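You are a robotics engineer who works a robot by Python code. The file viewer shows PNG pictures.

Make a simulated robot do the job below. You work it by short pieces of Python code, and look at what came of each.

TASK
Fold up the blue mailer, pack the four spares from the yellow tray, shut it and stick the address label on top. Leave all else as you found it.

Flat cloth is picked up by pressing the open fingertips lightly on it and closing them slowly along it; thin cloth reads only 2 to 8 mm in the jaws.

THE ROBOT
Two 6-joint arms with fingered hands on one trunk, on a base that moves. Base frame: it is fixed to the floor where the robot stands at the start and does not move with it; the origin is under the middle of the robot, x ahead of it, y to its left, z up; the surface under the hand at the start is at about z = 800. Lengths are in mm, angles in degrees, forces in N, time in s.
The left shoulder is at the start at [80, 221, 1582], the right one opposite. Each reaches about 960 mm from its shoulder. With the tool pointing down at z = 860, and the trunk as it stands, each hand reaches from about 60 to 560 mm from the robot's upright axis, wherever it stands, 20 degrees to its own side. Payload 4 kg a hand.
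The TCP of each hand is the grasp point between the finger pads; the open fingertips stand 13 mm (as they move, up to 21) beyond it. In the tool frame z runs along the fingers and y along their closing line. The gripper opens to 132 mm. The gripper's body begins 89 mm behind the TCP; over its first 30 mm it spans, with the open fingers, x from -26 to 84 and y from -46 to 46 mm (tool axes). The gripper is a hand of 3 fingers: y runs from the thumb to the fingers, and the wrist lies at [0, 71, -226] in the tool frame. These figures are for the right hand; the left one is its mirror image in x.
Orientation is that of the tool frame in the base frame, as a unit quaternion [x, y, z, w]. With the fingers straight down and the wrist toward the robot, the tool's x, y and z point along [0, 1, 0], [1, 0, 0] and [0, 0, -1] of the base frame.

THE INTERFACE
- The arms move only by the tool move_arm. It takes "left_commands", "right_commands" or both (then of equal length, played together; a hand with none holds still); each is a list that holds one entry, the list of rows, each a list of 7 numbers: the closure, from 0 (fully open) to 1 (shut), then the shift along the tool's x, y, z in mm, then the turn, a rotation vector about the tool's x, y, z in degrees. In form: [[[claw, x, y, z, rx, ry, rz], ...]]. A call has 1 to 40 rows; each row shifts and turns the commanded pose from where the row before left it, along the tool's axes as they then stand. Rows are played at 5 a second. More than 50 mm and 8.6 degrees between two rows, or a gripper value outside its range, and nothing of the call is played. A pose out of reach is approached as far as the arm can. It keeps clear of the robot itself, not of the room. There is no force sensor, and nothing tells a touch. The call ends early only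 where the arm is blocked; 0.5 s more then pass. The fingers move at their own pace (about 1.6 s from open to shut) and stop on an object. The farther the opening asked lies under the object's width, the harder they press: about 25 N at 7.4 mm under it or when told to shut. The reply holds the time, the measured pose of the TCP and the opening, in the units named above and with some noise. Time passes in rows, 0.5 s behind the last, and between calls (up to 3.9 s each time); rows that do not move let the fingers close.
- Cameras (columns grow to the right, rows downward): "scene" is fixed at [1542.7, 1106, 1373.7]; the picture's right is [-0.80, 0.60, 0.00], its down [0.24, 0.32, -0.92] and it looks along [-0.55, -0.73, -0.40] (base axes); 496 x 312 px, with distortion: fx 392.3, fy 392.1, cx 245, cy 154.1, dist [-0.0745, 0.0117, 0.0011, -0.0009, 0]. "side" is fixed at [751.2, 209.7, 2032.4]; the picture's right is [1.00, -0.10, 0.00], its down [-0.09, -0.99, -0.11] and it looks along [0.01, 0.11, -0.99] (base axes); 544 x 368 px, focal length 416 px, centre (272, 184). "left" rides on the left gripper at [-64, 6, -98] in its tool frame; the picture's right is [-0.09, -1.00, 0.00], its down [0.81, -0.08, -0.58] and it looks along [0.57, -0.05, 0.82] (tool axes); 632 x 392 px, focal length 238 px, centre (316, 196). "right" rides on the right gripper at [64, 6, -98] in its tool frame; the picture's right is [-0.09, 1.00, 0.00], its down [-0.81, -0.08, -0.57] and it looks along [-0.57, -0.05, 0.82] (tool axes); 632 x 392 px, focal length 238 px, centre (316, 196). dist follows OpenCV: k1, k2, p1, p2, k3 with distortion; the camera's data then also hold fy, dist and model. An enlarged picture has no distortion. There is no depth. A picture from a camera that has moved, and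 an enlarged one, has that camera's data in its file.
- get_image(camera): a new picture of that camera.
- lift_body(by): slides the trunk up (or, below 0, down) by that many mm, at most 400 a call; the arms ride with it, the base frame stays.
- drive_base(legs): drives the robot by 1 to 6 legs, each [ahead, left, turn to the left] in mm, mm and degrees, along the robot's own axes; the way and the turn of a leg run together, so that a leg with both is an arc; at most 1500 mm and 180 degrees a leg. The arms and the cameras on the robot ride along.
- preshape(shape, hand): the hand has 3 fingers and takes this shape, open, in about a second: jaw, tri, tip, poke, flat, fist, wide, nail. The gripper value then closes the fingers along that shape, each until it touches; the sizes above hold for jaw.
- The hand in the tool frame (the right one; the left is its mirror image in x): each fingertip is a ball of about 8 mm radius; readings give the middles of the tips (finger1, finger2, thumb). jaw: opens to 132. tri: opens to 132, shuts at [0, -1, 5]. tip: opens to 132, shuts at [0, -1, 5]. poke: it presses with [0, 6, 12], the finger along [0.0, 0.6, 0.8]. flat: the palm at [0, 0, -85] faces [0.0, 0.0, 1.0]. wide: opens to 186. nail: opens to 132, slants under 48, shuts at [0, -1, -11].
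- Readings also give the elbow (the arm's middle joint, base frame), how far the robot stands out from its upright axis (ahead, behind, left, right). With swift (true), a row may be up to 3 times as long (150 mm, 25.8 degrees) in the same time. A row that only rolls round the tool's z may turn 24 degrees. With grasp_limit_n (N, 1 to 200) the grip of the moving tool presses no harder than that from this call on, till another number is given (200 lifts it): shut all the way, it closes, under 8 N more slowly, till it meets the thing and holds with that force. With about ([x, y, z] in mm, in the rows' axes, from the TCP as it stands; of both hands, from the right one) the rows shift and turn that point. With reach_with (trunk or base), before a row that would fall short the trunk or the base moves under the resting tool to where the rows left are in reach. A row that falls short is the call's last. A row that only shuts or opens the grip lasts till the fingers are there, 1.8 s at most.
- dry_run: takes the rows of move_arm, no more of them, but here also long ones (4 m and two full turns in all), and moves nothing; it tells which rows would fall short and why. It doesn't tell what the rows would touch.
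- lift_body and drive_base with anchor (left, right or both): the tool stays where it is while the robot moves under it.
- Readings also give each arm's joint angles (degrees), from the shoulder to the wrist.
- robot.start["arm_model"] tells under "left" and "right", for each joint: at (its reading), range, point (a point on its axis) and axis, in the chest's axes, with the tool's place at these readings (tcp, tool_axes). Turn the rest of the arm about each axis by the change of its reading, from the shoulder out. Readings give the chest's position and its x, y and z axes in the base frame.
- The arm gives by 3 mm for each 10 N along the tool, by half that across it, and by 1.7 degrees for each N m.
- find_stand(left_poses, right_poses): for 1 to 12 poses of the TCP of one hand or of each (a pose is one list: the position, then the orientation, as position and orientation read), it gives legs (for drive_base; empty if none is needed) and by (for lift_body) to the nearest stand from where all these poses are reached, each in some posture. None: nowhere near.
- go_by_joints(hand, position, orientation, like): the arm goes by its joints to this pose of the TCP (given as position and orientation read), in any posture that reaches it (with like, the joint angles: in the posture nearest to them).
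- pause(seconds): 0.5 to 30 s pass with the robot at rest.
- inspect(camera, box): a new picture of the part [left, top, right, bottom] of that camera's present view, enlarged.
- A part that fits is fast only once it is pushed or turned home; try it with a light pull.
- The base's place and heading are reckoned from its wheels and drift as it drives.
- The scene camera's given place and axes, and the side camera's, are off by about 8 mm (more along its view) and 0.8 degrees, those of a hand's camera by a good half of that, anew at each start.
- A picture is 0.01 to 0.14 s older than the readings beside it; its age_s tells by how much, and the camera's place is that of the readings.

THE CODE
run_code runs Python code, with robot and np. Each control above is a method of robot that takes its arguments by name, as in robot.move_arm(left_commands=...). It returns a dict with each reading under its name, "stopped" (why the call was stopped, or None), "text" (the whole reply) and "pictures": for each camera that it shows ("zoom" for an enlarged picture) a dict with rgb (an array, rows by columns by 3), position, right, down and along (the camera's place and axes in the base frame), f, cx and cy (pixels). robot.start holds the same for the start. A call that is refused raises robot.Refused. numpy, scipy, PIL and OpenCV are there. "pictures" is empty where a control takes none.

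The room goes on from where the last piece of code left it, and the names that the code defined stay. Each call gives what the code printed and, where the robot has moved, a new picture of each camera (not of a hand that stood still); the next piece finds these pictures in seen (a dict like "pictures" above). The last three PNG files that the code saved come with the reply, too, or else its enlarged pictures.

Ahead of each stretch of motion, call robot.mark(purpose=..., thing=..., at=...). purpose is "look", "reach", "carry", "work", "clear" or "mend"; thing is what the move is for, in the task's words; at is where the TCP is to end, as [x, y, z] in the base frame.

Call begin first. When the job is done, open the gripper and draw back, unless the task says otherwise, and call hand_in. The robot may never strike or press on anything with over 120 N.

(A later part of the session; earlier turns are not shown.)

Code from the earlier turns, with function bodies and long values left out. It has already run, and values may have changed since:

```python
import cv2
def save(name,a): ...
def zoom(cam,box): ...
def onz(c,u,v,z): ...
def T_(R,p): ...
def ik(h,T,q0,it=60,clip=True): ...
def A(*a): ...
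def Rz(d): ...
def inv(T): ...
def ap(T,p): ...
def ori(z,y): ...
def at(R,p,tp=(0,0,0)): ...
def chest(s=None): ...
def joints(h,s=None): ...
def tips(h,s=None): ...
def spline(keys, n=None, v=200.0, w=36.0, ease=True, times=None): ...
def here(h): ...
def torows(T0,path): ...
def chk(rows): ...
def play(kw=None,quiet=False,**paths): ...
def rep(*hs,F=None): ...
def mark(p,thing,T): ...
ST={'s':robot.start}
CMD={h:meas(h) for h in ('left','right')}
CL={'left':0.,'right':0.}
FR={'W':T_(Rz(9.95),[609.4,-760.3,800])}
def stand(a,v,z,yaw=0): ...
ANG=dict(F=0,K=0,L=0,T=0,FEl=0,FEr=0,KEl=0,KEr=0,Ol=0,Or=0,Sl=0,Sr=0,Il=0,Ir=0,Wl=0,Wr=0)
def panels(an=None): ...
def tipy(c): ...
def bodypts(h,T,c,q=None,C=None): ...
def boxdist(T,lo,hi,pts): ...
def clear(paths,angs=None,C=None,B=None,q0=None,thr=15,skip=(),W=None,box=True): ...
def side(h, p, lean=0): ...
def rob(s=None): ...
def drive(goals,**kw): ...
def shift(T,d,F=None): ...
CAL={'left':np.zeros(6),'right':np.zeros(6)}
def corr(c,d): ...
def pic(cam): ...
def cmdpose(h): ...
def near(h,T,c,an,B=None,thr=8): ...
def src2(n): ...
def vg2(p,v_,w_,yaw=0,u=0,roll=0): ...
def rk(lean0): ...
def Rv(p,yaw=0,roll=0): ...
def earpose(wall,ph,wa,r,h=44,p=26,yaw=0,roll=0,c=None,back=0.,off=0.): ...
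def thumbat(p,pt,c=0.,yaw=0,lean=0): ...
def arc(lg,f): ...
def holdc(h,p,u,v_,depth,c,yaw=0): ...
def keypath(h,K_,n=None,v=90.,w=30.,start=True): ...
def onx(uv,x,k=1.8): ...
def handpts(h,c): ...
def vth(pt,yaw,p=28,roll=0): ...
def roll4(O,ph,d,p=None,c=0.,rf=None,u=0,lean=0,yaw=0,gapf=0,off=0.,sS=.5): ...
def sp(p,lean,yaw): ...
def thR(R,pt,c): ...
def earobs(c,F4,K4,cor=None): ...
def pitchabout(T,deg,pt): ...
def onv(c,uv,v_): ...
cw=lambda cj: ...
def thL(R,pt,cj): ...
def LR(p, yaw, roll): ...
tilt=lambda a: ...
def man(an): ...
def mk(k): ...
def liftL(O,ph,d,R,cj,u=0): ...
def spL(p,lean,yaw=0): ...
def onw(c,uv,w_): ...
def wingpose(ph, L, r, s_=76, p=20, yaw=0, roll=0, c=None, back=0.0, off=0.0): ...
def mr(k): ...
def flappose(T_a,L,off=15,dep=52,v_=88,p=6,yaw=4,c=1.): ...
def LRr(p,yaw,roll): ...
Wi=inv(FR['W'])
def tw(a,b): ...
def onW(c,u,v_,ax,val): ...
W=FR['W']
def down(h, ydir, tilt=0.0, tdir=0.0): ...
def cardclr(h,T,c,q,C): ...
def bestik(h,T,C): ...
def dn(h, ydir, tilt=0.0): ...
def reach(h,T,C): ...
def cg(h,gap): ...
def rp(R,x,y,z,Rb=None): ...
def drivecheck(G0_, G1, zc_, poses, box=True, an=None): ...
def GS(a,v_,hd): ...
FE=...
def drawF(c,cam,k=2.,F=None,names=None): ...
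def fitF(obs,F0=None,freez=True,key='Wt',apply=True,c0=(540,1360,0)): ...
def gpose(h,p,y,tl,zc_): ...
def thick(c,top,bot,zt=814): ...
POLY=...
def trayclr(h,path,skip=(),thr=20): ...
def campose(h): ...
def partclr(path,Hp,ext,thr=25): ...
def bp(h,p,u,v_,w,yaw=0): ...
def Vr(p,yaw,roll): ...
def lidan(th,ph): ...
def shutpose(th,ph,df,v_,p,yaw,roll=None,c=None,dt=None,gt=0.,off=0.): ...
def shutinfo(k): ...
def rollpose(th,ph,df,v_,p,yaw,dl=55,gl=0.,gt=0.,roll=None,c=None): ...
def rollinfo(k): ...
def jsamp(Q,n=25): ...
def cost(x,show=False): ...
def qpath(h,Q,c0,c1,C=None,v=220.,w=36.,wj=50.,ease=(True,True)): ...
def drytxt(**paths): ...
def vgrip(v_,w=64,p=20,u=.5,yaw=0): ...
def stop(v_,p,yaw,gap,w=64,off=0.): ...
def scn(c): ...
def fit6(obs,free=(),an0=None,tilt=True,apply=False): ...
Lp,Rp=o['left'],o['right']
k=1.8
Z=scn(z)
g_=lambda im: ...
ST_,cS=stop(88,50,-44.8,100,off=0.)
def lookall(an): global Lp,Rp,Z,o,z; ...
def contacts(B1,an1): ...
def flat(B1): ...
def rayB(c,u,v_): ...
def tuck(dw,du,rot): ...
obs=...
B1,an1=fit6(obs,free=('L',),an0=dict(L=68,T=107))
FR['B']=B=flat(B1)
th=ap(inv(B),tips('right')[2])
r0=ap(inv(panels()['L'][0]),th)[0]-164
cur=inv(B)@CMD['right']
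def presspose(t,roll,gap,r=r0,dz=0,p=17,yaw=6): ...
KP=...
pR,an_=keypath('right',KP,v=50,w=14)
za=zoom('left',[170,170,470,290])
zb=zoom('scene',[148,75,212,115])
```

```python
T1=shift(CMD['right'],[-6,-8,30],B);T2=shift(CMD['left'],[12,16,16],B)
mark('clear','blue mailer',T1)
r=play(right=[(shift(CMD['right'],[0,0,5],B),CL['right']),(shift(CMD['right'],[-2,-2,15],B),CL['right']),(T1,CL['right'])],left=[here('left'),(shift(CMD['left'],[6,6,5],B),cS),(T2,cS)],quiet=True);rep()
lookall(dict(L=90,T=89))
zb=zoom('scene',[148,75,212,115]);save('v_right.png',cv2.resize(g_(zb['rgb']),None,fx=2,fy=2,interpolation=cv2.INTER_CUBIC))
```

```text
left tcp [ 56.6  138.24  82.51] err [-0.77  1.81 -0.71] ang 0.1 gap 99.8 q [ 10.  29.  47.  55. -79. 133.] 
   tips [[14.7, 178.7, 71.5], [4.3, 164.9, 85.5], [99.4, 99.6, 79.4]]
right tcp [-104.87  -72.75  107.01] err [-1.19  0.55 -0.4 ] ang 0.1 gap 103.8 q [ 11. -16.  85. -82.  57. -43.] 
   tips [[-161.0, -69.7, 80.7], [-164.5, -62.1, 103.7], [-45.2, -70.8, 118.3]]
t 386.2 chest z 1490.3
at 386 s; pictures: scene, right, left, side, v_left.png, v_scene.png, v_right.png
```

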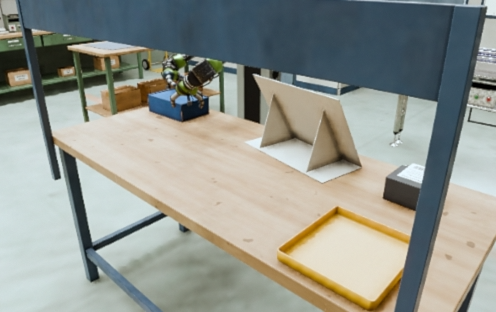

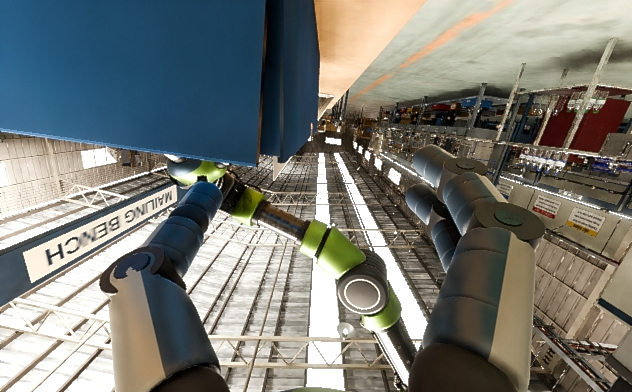

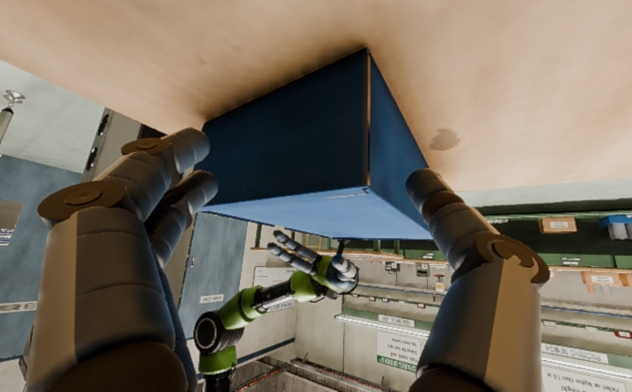

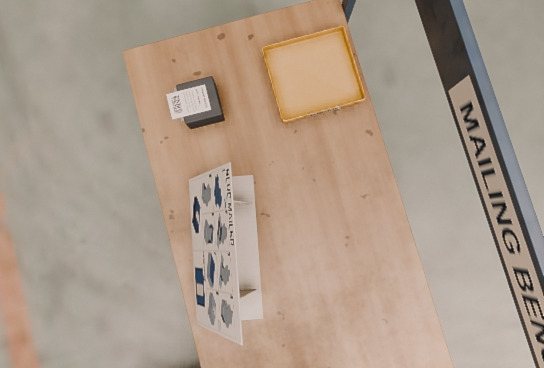

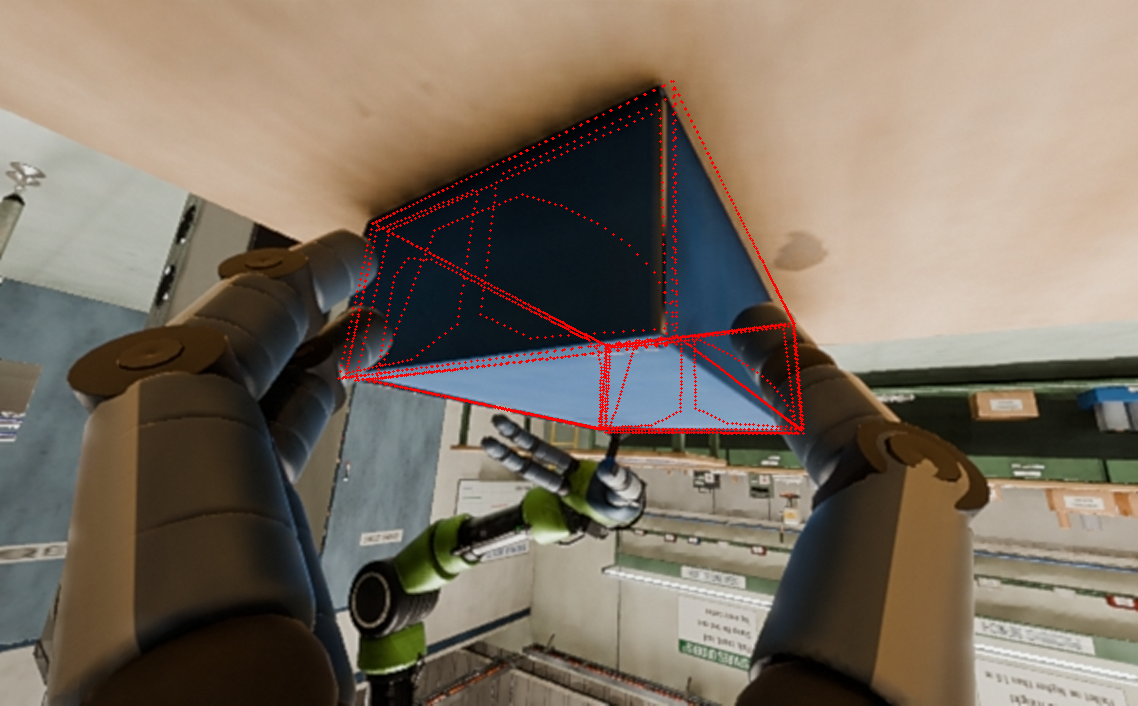

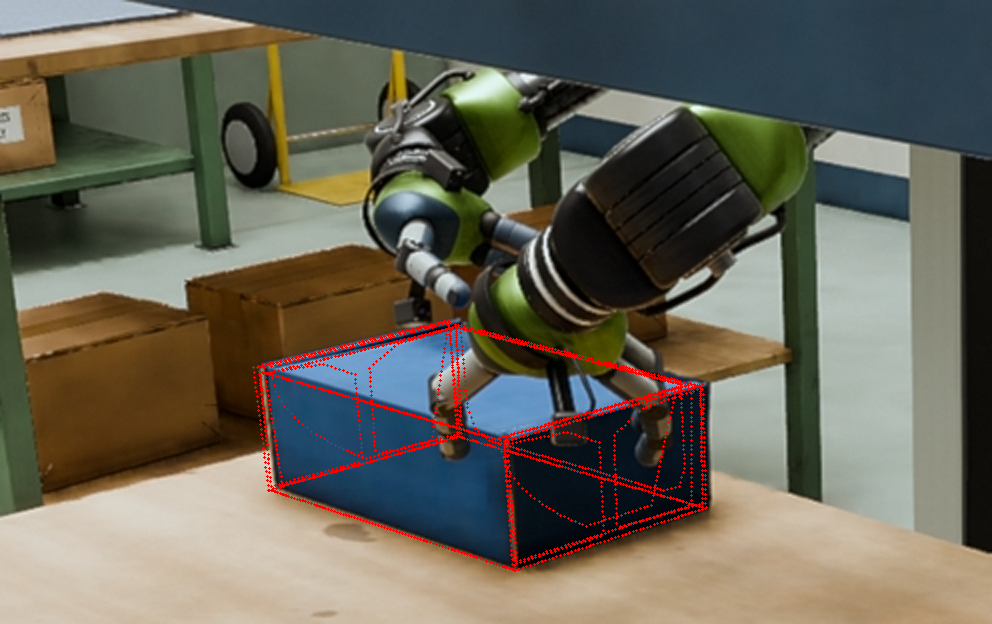

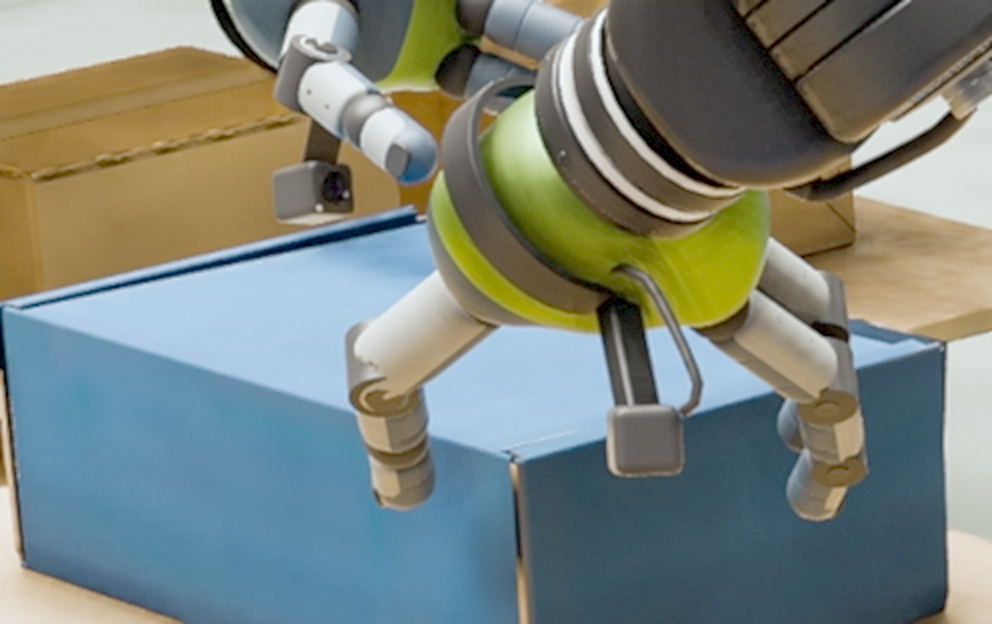

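```python
obs=[(Lp,'left',(661/k,85/k),'B',(83,124.5)),(Lp,'left',(662/k,333/k),'Ol',(82.5,208,-.8)),(Lp,'left',(662/k,342/k),'K',(164,122,-.8)),
(Z,'id',(273/2,488/2),'B',(83,-124.5)),(Z,'id',(513/2,568/2),'B',(83,124.5)),(Z,'id',(710/2,509/2),'B',(-83,124.5)),(seen['right'],'right',(256,166),'Or',(-82.5,-208,-.8))]
B1,an1=fit6(obs,an0=dict(L=91,T=88),tilt=False);FR['B']=B=flat(B1);ANG.update(L=91,T=88)
print('box in W',(Wi@B)[:3,3],np.degrees(np.arctan2(*(Wi@B)[1::-1,0])))
def pin(p,yaw=0): c_,s_=np.cos(np.radians(p)),np.sin(np.radians(p));return Rz(yaw)@ori([c_,0,-s_],[s_,0,c_])
P,N=bodypts('left',T_(pin(0),[0,0,0]),1.);m=np.array([n.startswith('th') for n in N]);print(P[m][::2].round(0))
for p in (0,6,10,14):
    for gap in (0,22):
        P,N=bodypts('left',at(pin(p),[109,1335,73],[0,-.5,4.5]),cg('left',gap));d=boxdist(np.eye(4),(0,0,-40),(700,1590,0),P[:,:3])-P[:,3];print(p,gap,round(d.min()),N[d.argmin()],end=' | ')
print()
for stv,a in ((1200,-430),(1120,-430),(1260,-430),(1200,-500)):
    C4=stand(a,stv,1490,0)
    for p in (8,):
        T=W@at(pin(p,-.7),[109,1335,73],[0,-.5,4.5]);q,e=ik('left',inv(C4)@T,[-10,-20,100,10,-30,0],100);print(stv,a,q.round(),round(e,1))
C=chest()
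for p in (20,30):
    T=B@at(pin(p),[-42,0,121],[0,-.5,4.5]);q,e=ik('left',inv(C)@T,[-30,-20,120,10,-30,0],100);print('place',p,q.round(),round(e,1),near('left',inv(B)@T,1.,{},thr=25))
for p,yaw,roll in ((60,15,10),(70,15,10),(50,20,20)):
    for pt in ((45,0,92),(-45,0,92),(-150,-130,170)):
        T=B@at(Vr(p,yaw,roll),pt,[0,0,4.5]);q,e=ik('right',inv(C)@T,joints('right'),100,clip=False);print(p,pt,q.round(),round(e,1),near('right',inv(B)@T,.9,{},thr=12))
```

```text
fit6 du dv yaw pitch roll [-5.4 -0.1 -0.7  0.   0. ] {} res [1.5 1.6 1.7 1.1 1.8 1.2 1.9]
 from square: [-9.7 -1.3  0. ] yaw -1.7
box in W [151.95 190.1    0.79] 2.9969915196484127
[[  4.   0.  -8.   8.]
 [ -4.   0. -18.   9.]
 [-12.   0. -28.  10.]
 [-27.   0. -35.  10.]
 [-42.   0. -42.  10.]
 [-58.   0. -37.  10.]
 [-74.   0. -31.  10.]
 [-90.   0. -26.  10.]]
0 0 21 th | 0 22 16 th | 6 0 26 th | 6 22 21 th | 10 0 30 th | 10 22 25 th | 14 0 33 th | 14 22 29 th | 
1200 -430 [-18. -14.  86. -22. -33.  32.] 0.0
1120 -430 [ -0. -16.  88.   1. -30.  -1.] 0.0
1260 -430 [-30. -11.  83. -31. -39.  48.] 0.0
1200 -500 [-14.  -4.  77. -17. -33.  25.] 0.0
place 20 [-45. -15. 103. -22. -67.  49.] 0.0 ['F-th 7', 'L-th 10', 'T-th 10']
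place 30 [-41. -12. 106. -13. -78.  41.] 0.0 ['F-th 15', 'L-th 16', 'T-th 16']
60 (45, 0, 92) [ -20.    3.   88. -179.   39.   36.] 0.0 ['L-f1tip -6']
60 (-45, 0, 92) [ -26.  -10.  101. -186.   39.   46.] 0.0 ['F-f1 6', 'L-f1tip -4', 'T-f1 5']
60 (-150, -130, 170) [  -3.  -32.  130. -161.   49.   14.] 0.0 []
70 (45, 0, 92) [ -24.    6.   87. -190.   47.   41.] 0.0 ['L-f1tip -3']
70 (-45, 0, 92) [ -30.   -6.  101. -195.   50.   49.] 0.0 ['F-f1 9', 'L-f1tip -2', 'T-f1 7']
70 (-150, -130, 170) [ -13.  -29.  132. -179.   56.   26.] 0.0 []
50 (45, 0, 92) [ -17.   -1.   87. -158.   24.   18.] 0.0 ['L-f1tip -9']
50 (-45, 0, 92) [ -22.  -14.   99. -170.   23.   31.] 0.0 ['F-f1 -0', 'L-f1tip -7', 'T-f1 -0']
50 (-150, -130, 170) [   7.  -35.  126. -133.   43.  -12.] 0.0 []
at 386 s; pictures: none, as the robot has not moved
```

```python
def sd(p,yaw=0): return Rz(-yaw)@side('right',p)
for p,yaw in ((55,15),(50,10),(60,0)):
    for pt in ((45,0,92),(-45,0,92),(-140,-170,150)):
        T=B@at(sd(p,yaw),pt,[0,tipy(.45),4.5]);q,e=ik('right',inv(C)@T,joints('right')+A(0,0,0,-40,0,-60),100,clip=False);print(p,pt,q.round(),round(e,1),near('right',inv(B)@T,.45,{},thr=6))
Rb=rob();cPin=cg('left',24)
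carL=T_(pin(10),[410,190,960]);TL=Rb@carL
TR=B@at(sd(52,12),(-150,-170,140),[0,tipy(.45),4.5]);carR=inv(Rb)@TR;print(carR[:3,3],(inv(B)@TL)[:3,3])
qL=joints('left');w1=shift(CMD['left'],[-5,45,55],B);q1=ik('left',inv(C)@w1,qL,100)[0];q2_,e=ik('left',inv(C)@TL,[-10,-25,110,0,-40,10],100);print(q1.round(),q2_.round(),e)
pL=qpath('left',[ik('left',inv(C)@CMD['left'],qL,50)[0],q1,q2_],cS,cPin,w=40,wj=56);pL[-1]=(TL,cPin)
pR=spline([here('right'),(shift(CMD['right'],[-20,-25,30],B),CL['right']),(TR,.45)],n=len(pL))
print(len(pL),chk(torows(CMD['left'],pL)),chk(torows(CMD['right'],pR)));clear(dict(left=pL,right=pR),thr=35,skip=('B',))
print([ap(inv(B),p[0][:3,3]).round().tolist() for p in pL[::3]])
_best=bestik
def bestik(h,T,C_):
    for s0 in (joints(h),q2_,[0,20,70,10,-80,100]):
        q,e=ik(h,inv(C_)@T,s0,80)
        if e<1: return q
    return _best(h,T,C_)
G4=GS(-440,1200,0);drivecheck(rob(),G4,1490,dict(left=(carL,cPin),right=(carR,.45)))
print(drytxt(left=pL,right=pR))
```

```text
55 (45, 0, 92) [ -12.   10.   75. -105.   62.  -87.] 0.0 ['L-f1tip 1']
55 (-45, 0, 92) [ -15.   -3.   92. -107.   60.  -83.] 0.0 ['L-f1tip 3']
55 (-140, -170, 150) [  17.  -19.  115. -105.   93.  -84.] 0.0 []
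50 (45, 0, 92) [ -9.  12.  71. -98.  69. -94.] 0.0 ['L-f1tip 1']
50 (-45, 0, 92) [-12.  -2.  88. -99.  67. -90.] 0.0 ['L-f1tip 3']
50 (-140, -170, 150) [ 20. -17. 111. -99. 100. -87.] 0.0 []
60 (45, 0, 92) [ -12.   17.   68. -110.   76.  -90.] 0.0 ['L-f1tip 1']
60 (-45, 0, 92) [ -15.    3.   87. -111.   75.  -85.] 0.0 ['L-f1tip 3']
60 (-140, -170, 150) [  13.  -13.  113. -108.  105.  -85.] 0.0 []
[ 364.26 -117.78  971.61] [-102.7   169.94  159.21]
[ 14.  28.  58.  54. -88. 138.] [-14. -38. 117. -14. -41.  22.] 0.0018173610798729628
27 (np.float64(35.07825234956211), np.float64(7.802618154209037)) (np.float64(19.172192522454676), np.float64(3.468127649086575))
left n 27 max err 0.0 qmin [-14. -38.  46. -14. -88.  22.] qmax [ 14.  30. 117.  56. -41. 138.] end [-14. -38. 117. -14. -41.  22.] maxstep 10
right n 27 max err 0.0 qmin [  12.  -19.   85. -102.   57.  -88.] qmax [ 23. -16. 112. -83.  97. -37.] end [  20.  -19.  112. -102.   97.  -88.] maxstep 4
  near: l fing-Il 24@0; l tip-Il 21@0; l fing-K 20@0; l tip-K 16@0; l fing-KEl 23@0; l tip-KEl 20@0; l fing-L 20@0; l tip-L 16@0; l fing-Ol 23@0; l tip-Ol 20@0; l fing-Sl 24@0; l tip-Sl 21@0; l fing-Wl 23@0; l tip-Wl 19@0
[[62.0, 146.0, 96.0], [55.0, 198.0, 147.0], [29.0, 227.0, 134.0], [2.0, 250.0, 121.0], [-19.0, 263.0, 120.0], [-34.0, 264.0, 128.0], [-48.0, 250.0, 140.0], [-65.0, 222.0, 152.0], [-90.0, 186.0, 158.0]]
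left [-13. -38. 117. -13. -40.  20.]
right [  19.  -19.  112. -102.   97.  -88.]
[-47.8755136240106, 1065.8545245920343, -3.9500000000000024]
{('left', 'table'): (111, np.str_('th'), np.float64(0.02)), ('left', 'card'): (58, np.str_('thtip'), np.float64(0.35)), ('left', 'beam'): (685, np.str_('f1tip'), np.float64(0.0)), ('left', 'box'): (63, np.str_('th'), np.float64(0.0)), ('right', 'table'): (132, np.str_('f1tip'), np.float64(0.0)), ('right', 'card'): (110, np.str_('f1tip'), np.float64(0.7)), ('right', 'beam'): (631, np.str_('cam'), np.float64(0.0)), ('right', 'box'): (74, np.str_('f1tip'), np.float64(0.05)), 'legL': (198, np.float64(1.0)), 'legR': (91, np.float64(0.0))}
every row is in reach
at 386 s; pictures: scene, side
```

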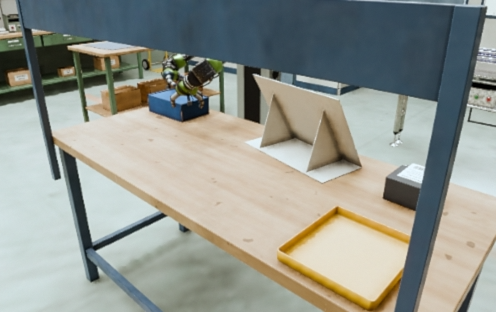

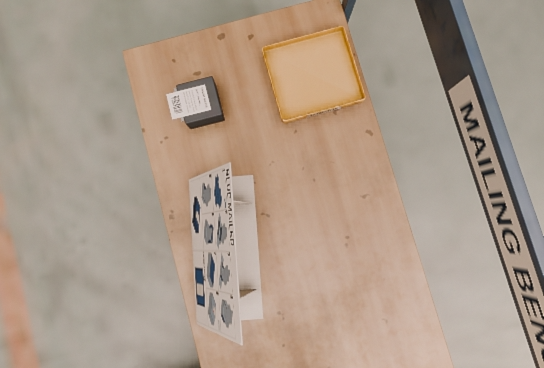

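```python
mark('clear','blue mailer',TL)
r=play(left=pL,right=pR,quiet=True);rep()
shutpic=zoom('scene',[148,75,212,115]);save('a.png',cv2.resize(g_(shutpic['rgb']),None,fx=2,fy=2,interpolation=cv2.INTER_CUBIC))
ref2=dict(B=B.copy(),L=pic('left'),R=pic('right'),rob=rob())
if not ST['bad']:
    mark('reach','address label',W@A(109,1335,73,1)[:4] [:3] if False else ap(W,[109,1335,73]))
    r=drive([G4])
    for h in CMD: CMD[h]=cmdpose(h)
    rep(F=W)
    FR['Wt']=shift(W,[0,0,-3])
    FE.update(lab1=(98.5,1298.1,76),lab2=(212.5,1296.3,76),lab3=(213.2,1373,76),lab4=(99,1374.5,76))
    save('b.png',drawF(pic('left'),'left',names=('lab1','lab2','lab3','lab4')))
```

```text
left tcp [-102.74  169.09  159.81] err [-0.04 -0.84  0.6 ] ang 0.3 gap 22.8 q [-15. -38. 117. -15. -41.  23.] 
   tips [[-95.3, 156.9, 179.0], [-94.9, 180.6, 179.0], [-103.0, 169.1, 139.0]]
right tcp [-143.87 -137.9   172.81] err [-0.55  0.67  1.99] ang 0.4 gap 73.6 q [  20.  -19.  113. -102.   98.  -88.] 
   tips [[-139.0, -172.6, 141.8], [-161.7, -167.2, 141.5], [-135.9, -99.3, 197.6]]
t 392.9 chest z 1488.6
legs [[-47.9, 1065.9, -4.0]]
robot in W [-448.26 1185.76] [-32.3, 338.1, 10.6]
left tcp [ -36.31 1377.05  160.5 ] err [ 0.26 -1.67  0.7 ] ang 0.1 gap 22.8 q [-15. -38. 117. -15. -41.  23.] 
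   tips [[-28.9, 1364.8, 179.7], [-28.4, 1388.5, 179.7], [-36.6, 1377.0, 139.7]]
right tcp [ -80.14 1069.3   172.6 ] err [-0.23 -1.33  0.25] ang 0.1 gap 73.6 q [  20.  -19.  113. -102.   98.  -88.] 
   tips [[-75.6, 1034.6, 141.5], [-98.2, 1040.2, 141.3], [-71.8, 1107.8, 197.5]]
t 398.7 chest z 1489.1
at 399 s; pictures: scene, right, left, side, a.png, b.png
```

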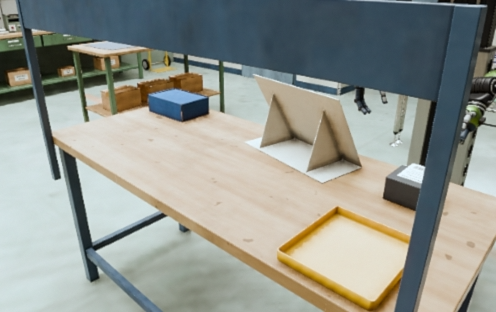

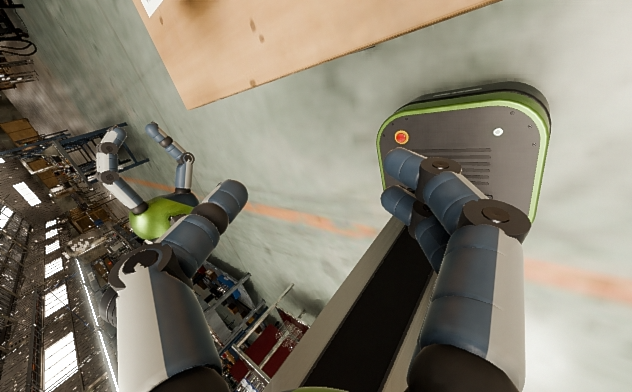

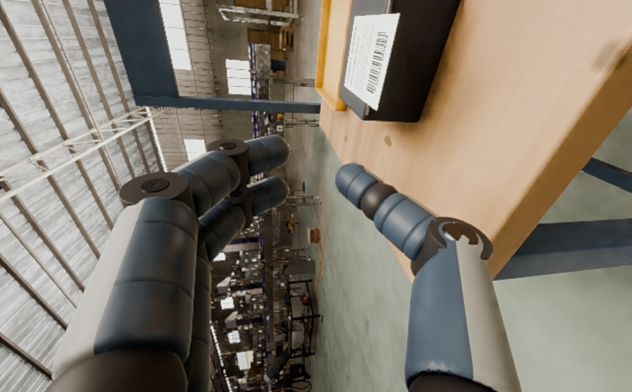

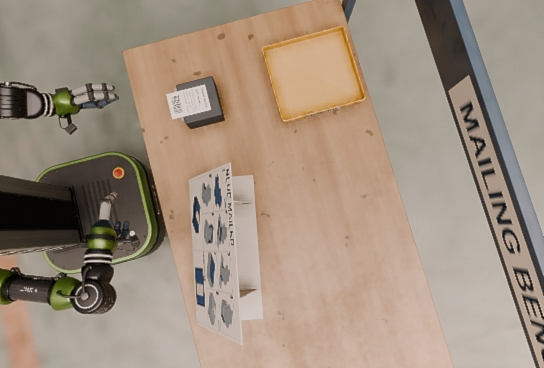

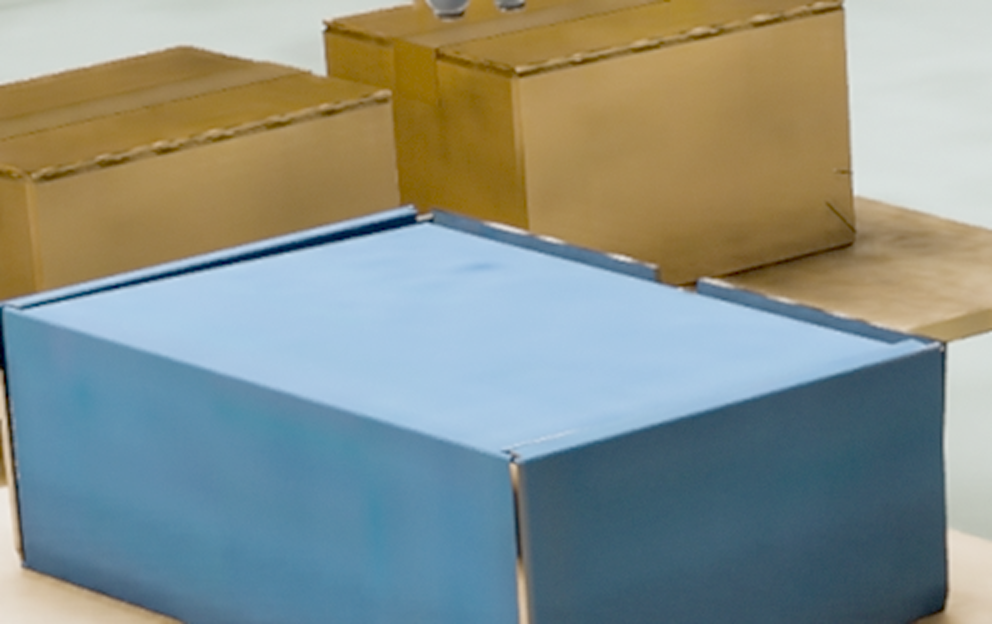

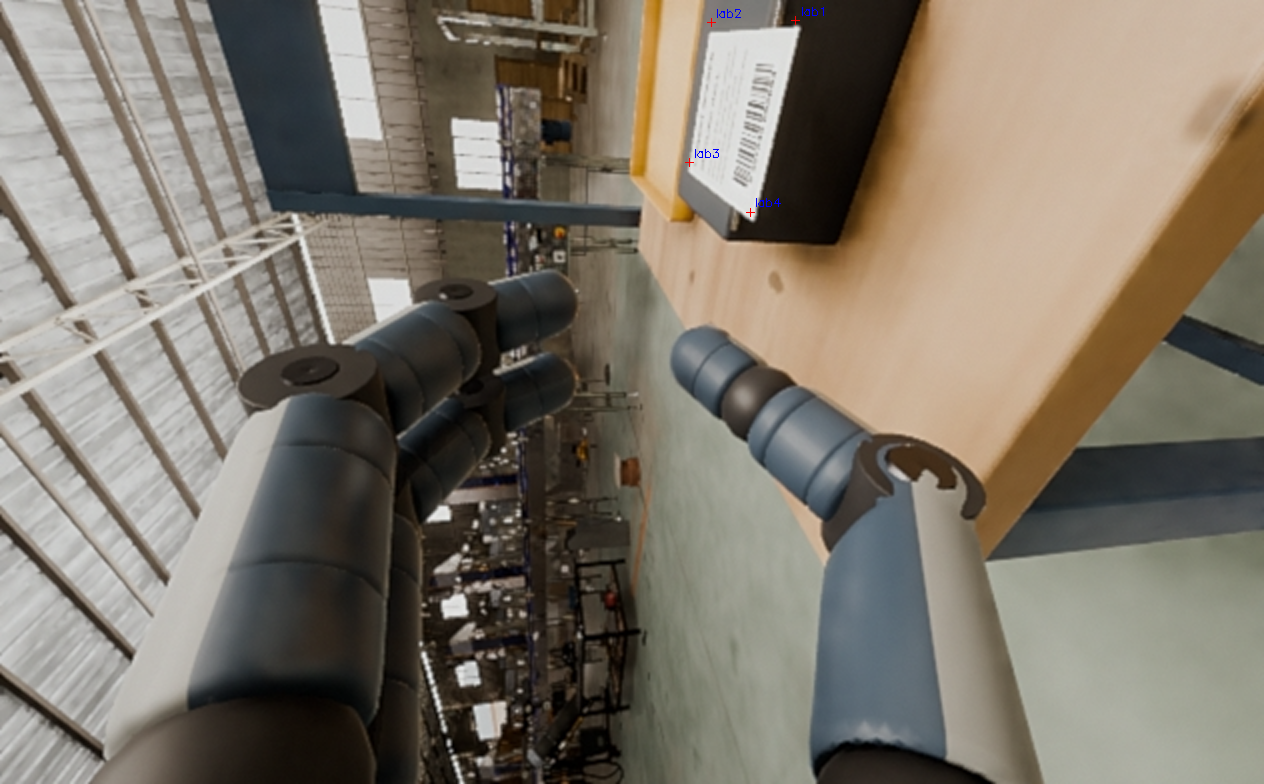

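```python
zL=zoom('left',[300,0,480,125]);save('a.png',drawF(zL,'left',names=('lab1','lab2','lab3','lab4')))
zs2=zoom('side',[175,240,245,330]);save('b.png',cv2.resize(np.ascontiguousarray(np.rot90(zs2['rgb'])),None,fx=2,fy=2,interpolation=cv2.INTER_CUBIC))
```

```text
at 399 s; pictures: a.png, b.png
```

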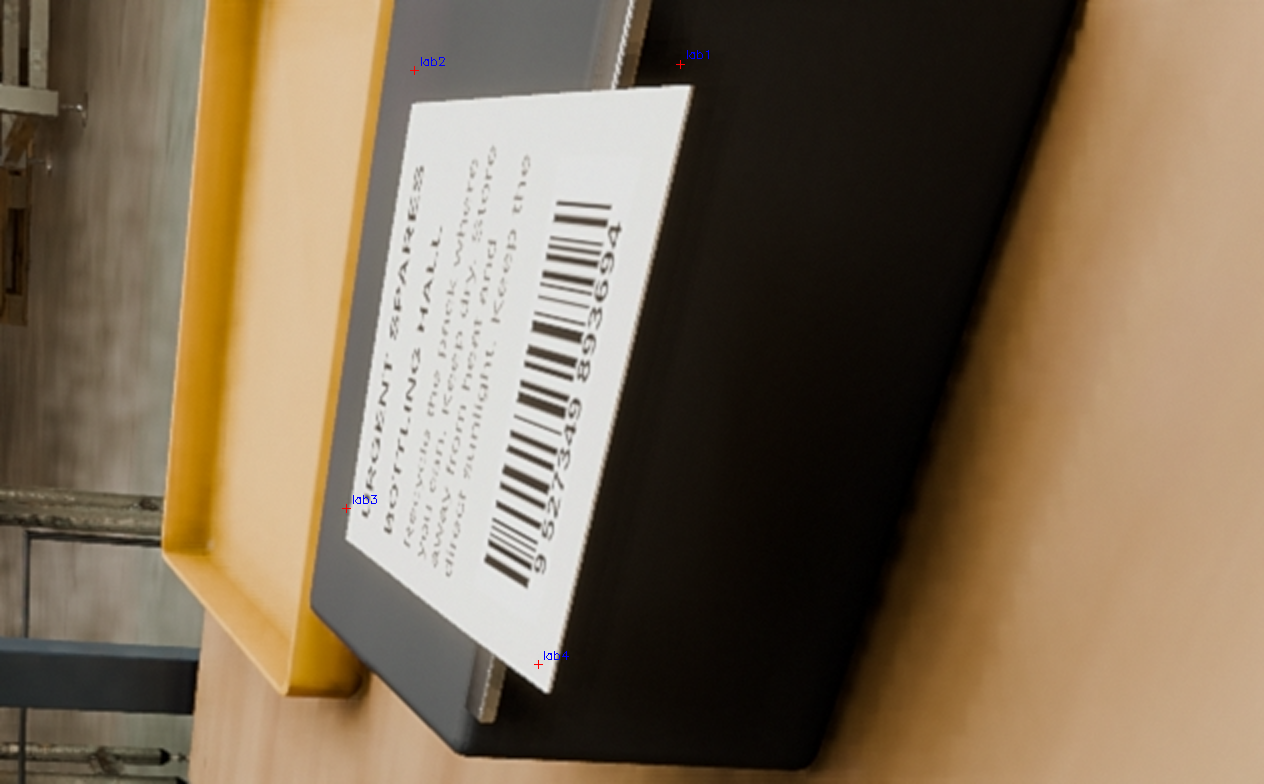

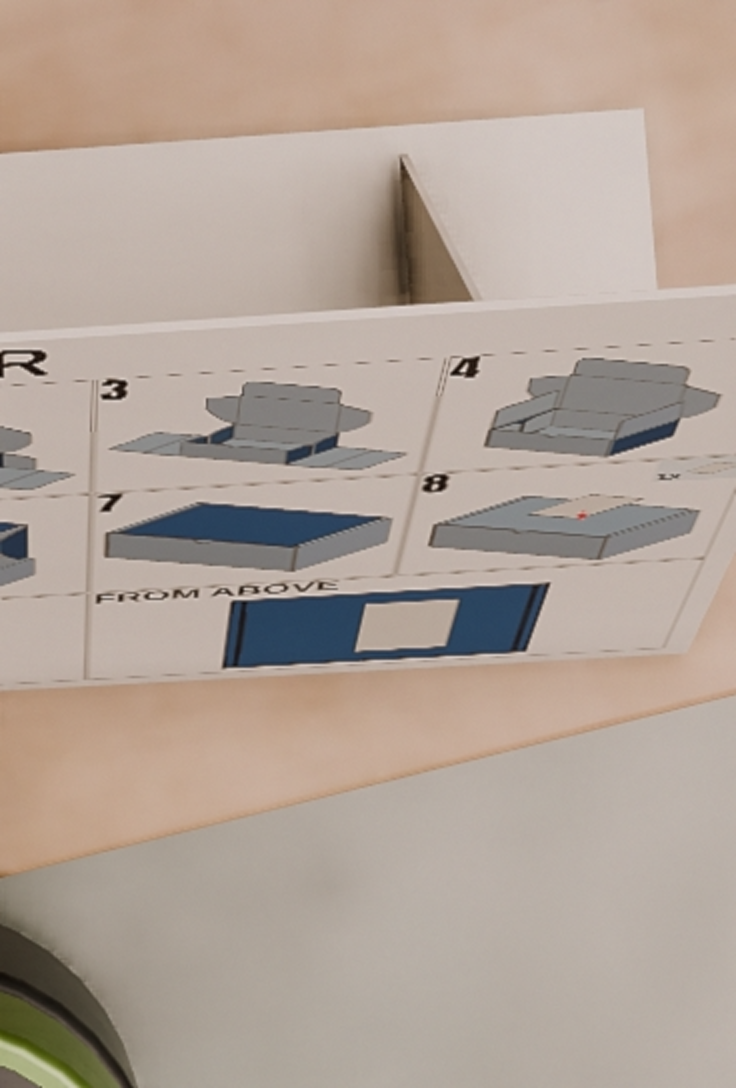

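```python
oL=dict(lab1=(692,86),lab2=(412,103),lab3=(346,539),lab4=(550,693))
fitF([(zL,'left',2,oL)],apply=False,c0=(110,1335,0));fitF([(zL,'left',2,oL)],freez=False,c0=(110,1335,0));Wt=FR['Wt'];Wti=inv(Wt)
ylab=np.degrees(np.arctan2((1296.3+1373)-(1298.1+1374.5),(212.5+213.2)-(98.5+99)));print(ylab)
def labpose(a,p=4,dz=0.): return FR['Wt']@at(pin(p,ylab),[a,1336.3+(a-98.7)*np.tan(np.radians(ylab)),76+dz],[0,-.5,4.5])
preP=labpose(72)
pL=spline([here('left'),(labpose(25,6,18),cPin),(preP,cPin)],v=130)
clear(dict(left=pL+[(labpose(109),cPin)],right=[here('right')]),thr=40,box=False,W=shift(Wt,[0,0,3]));trayclr('left',pL+[(labpose(109),cPin)],skip=tuple(POLY))
print(drytxt(left=pL+[(labpose(109),cPin)]))
mark('reach','address label',labpose(109))
r=play(left=pL,quiet=True);rep('left',F=Wt)
zL2=pic('left');save('a.png',drawF(zL2,'left',names=('lab1','lab2','lab3','lab4')))
zs2=zoom('side',[130,65,240,135]);save('b.png',cv2.resize(zs2['rgb'],None,fx=2,fy=2,interpolation=cv2.INTER_CUBIC))
```

```text
fitF [-7.18  2.59  1.06  1.34] res [0.4 0.4 0.5 0.4]
fitF [-4.89  2.8   0.    1.32] res [0.4 0.7 0.7 0.5]
-0.828496468679356
left n 9 max err 0.0 qmin [-23. -37.  82. -30. -39.  24.] qmax [-16. -13. 115. -15. -27.  43.] end [-16. -13.  82. -25. -27.  34.] maxstep 7
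right n 9 max err 0.0 qmin [  19.  -19.  113. -102.   97.  -87.] qmax [  19.  -19.  113. -102.   97.  -87.] end [  19.  -19.  113. -102.   97.  -87.] maxstep 0
  near: l body-table 36@8; l fing-table 19@8
left {'disp': (4.1, 'thtip', 8)}
every row is in reach
left tcp [  68.45 1335.66   77.5 ] err [ 0.91 -1.09  0.69] ang 0.3 gap 22.8 q [-20. -18.  87. -32. -28.  43.] 
   tips [[73.5, 1323.3, 97.3], [74.5, 1347.0, 97.5], [70.4, 1335.7, 56.8]]
t 401.6 chest z 1488.7
at 402 s; pictures: scene, left, side, a.png, b.png
```

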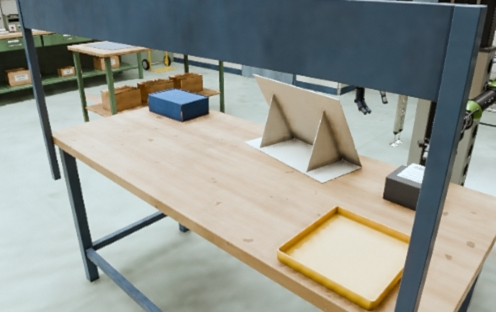

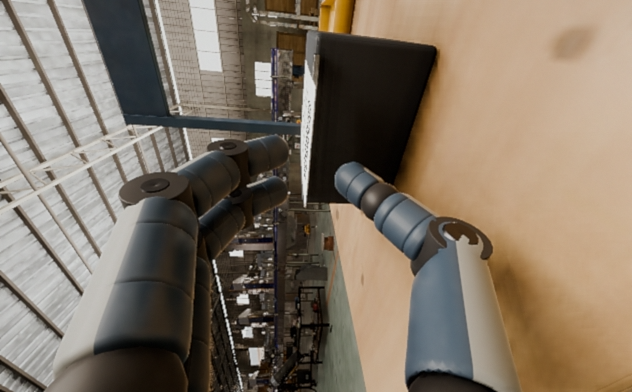

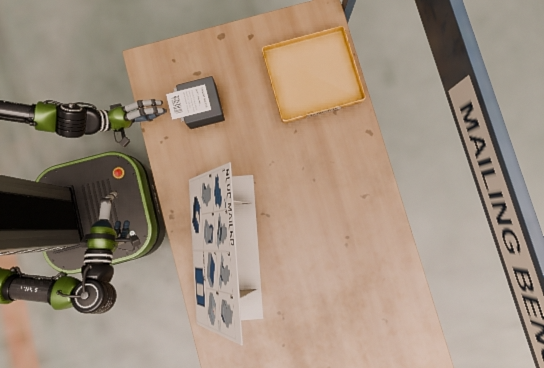

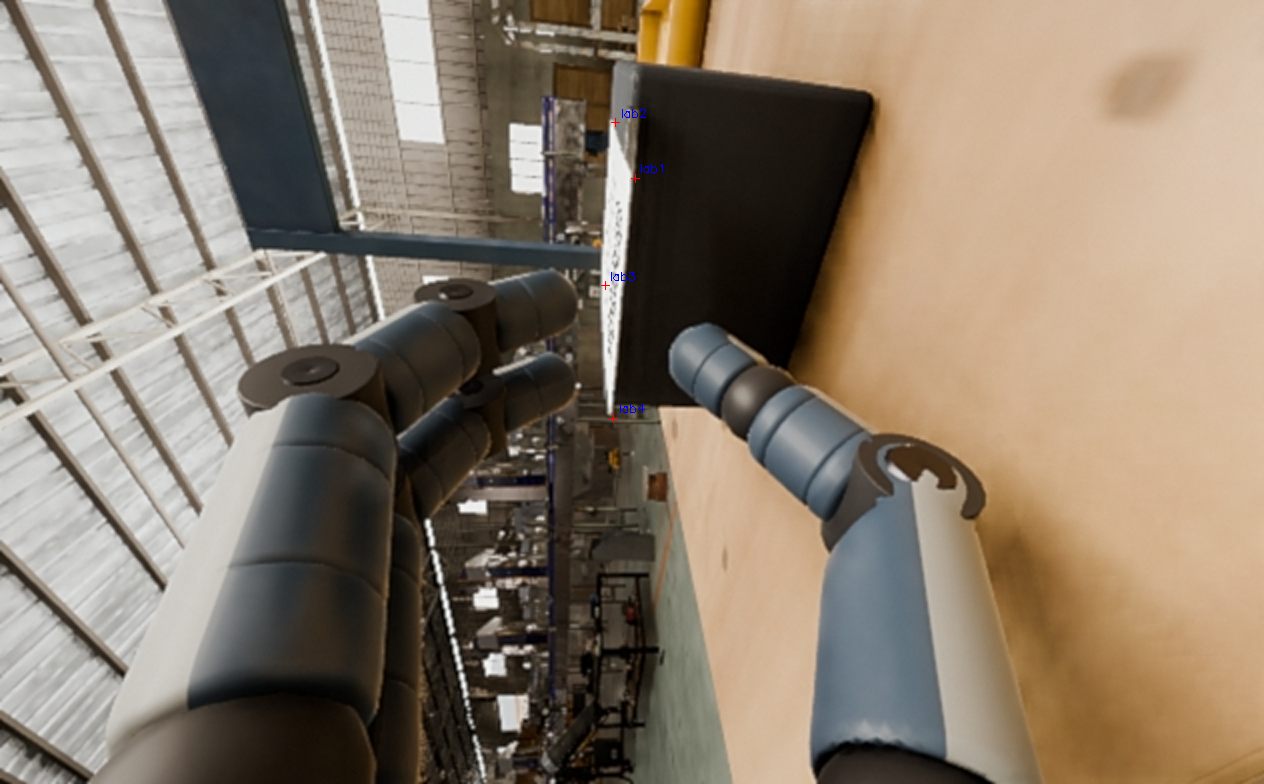

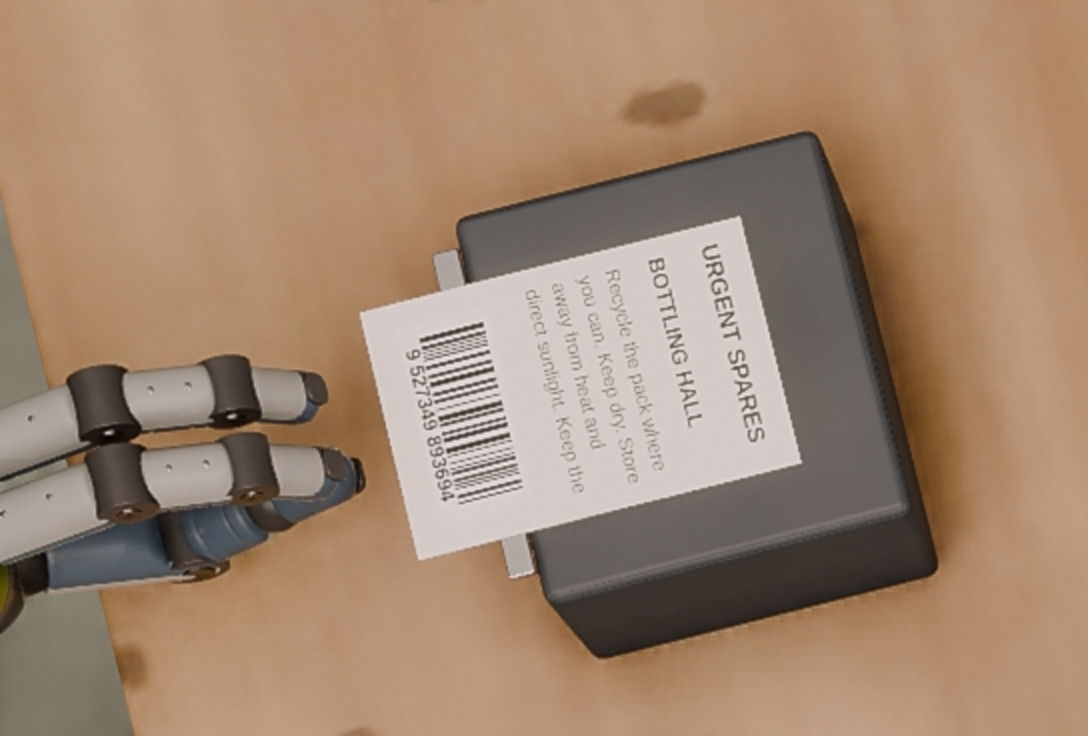

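```python
c_=corr(zs2,CAL['side'])
for n,p,zz_ in (('f nail',(327,387),899.5),('thumb nail',(365,475),855),('lab4',(361,313),876),('lab1',(420,559),876),('bar near',(510,578),875),('bar nearL',(433,255),875)): print(n,ap(Wi,onz(c_,p[0]/2,p[1]/2,zz_)))
zL3=zoom('left',[250,50,400,220]);save('a.png',drawF(zL3,'left',names=('lab1','lab2','lab3','lab4')))
```

```text
f nail [  90.09 1345.08   99.5 ]
thumb nail [  86.82 1332.97   55.  ]
lab4 [ 100.59 1372.79   76.  ]
lab1 [  99.93 1297.36   76.  ]
bar near [ 123.46 1285.49   75.  ]
bar nearL [ 124.67 1384.63   75.  ]
at 402 s; pictures: a.png
```

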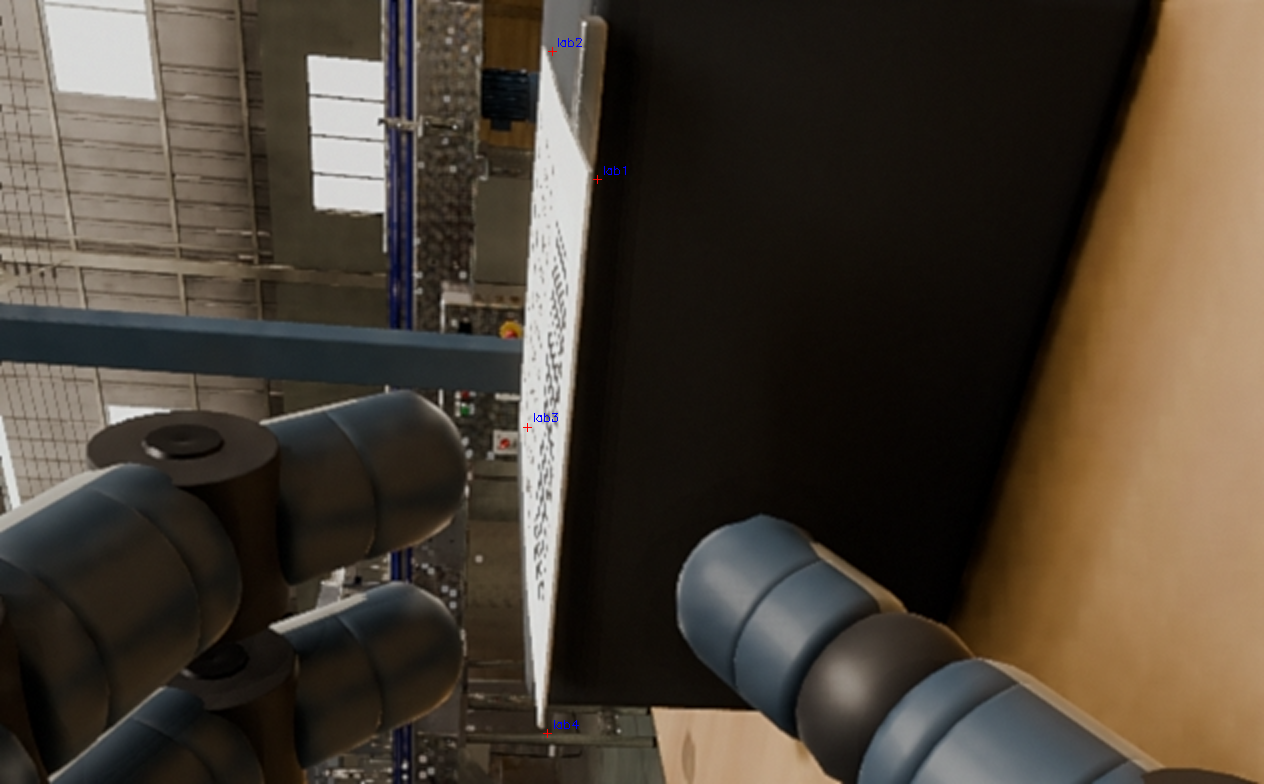

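```python
oL3=dict(lab1=(591,172),lab2=(541,44),lab4=(541,727),lab3=(521,422))
fitF([(zL3,'left',2,oL3)],apply=False,c0=(110,1335,0))
fitF([(zL3,'left',2,oL3),(zL,'left',2,oL)],c0=(110,1335,0));Wt=FR['Wt'];Wti=inv(Wt)
print(ap(Wti,tips('left')))
gP=labpose(108.5,3,-.3)
pL=spline([here('left'),(labpose(95,3.5),cPin),(gP,cPin)],v=55)
r=play(left=pL,quiet=True);rep('left',F=Wt)
tp=ap(Wti,tips('left'))
if not ST['bad'] and tp[2,0]<111:
    r=play(left=[(gP,1.)],kw=dict(grasp_limit_n=14),quiet=True);rep('left',F=Wt)
zL4=zoom('left',[230,70,430,270]);save('a.png',cv2.resize(zL4['rgb'],None,fx=1.8,fy=1.8,interpolation=cv2.INTER_CUBIC))
zs2=zoom('side',[130,65,240,135]);save('b.png',cv2.resize(zs2['rgb'],None,fx=2,fy=2,interpolation=cv2.INTER_CUBIC))
```

```text
fitF [ 0.21 -0.78  1.38 -0.14] res [0.6 0.8 0.4 0.2]
fitF [-0.77 -0.53  0.99 -0.08] res [0.3 1.3 0.9 0.9 1.  0.7 0.5 1.1]
[[  74.28 1323.75   96.3 ]
 [  75.28 1347.44   96.48]
 [  71.18 1336.13   55.84]]
left tcp [ 103.18 1334.61   75.61] err [-0.86 -1.61 -0.83] ang 0.4 gap 22.8 q [-18. -14.  82. -30. -26.  39.] 
   tips [[108.0, 1322.3, 95.5], [108.9, 1346.0, 95.6], [105.4, 1334.6, 55.0]]
t 403.1 chest z 1488.7
left tcp [ 104.86 1334.38   76.51] err [ 0.83 -1.84  0.07] ang 0.1 gap 0.0 q [-18. -13.  82. -30. -26.  39.] 
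   tips [[110.1, 1322.6, 83.8], [110.0, 1346.5, 84.0], [107.1, 1334.8, 69.6]]
t 404.5 chest z 1488.7
at 405 s; pictures: scene, left, side, a.png, b.png
```

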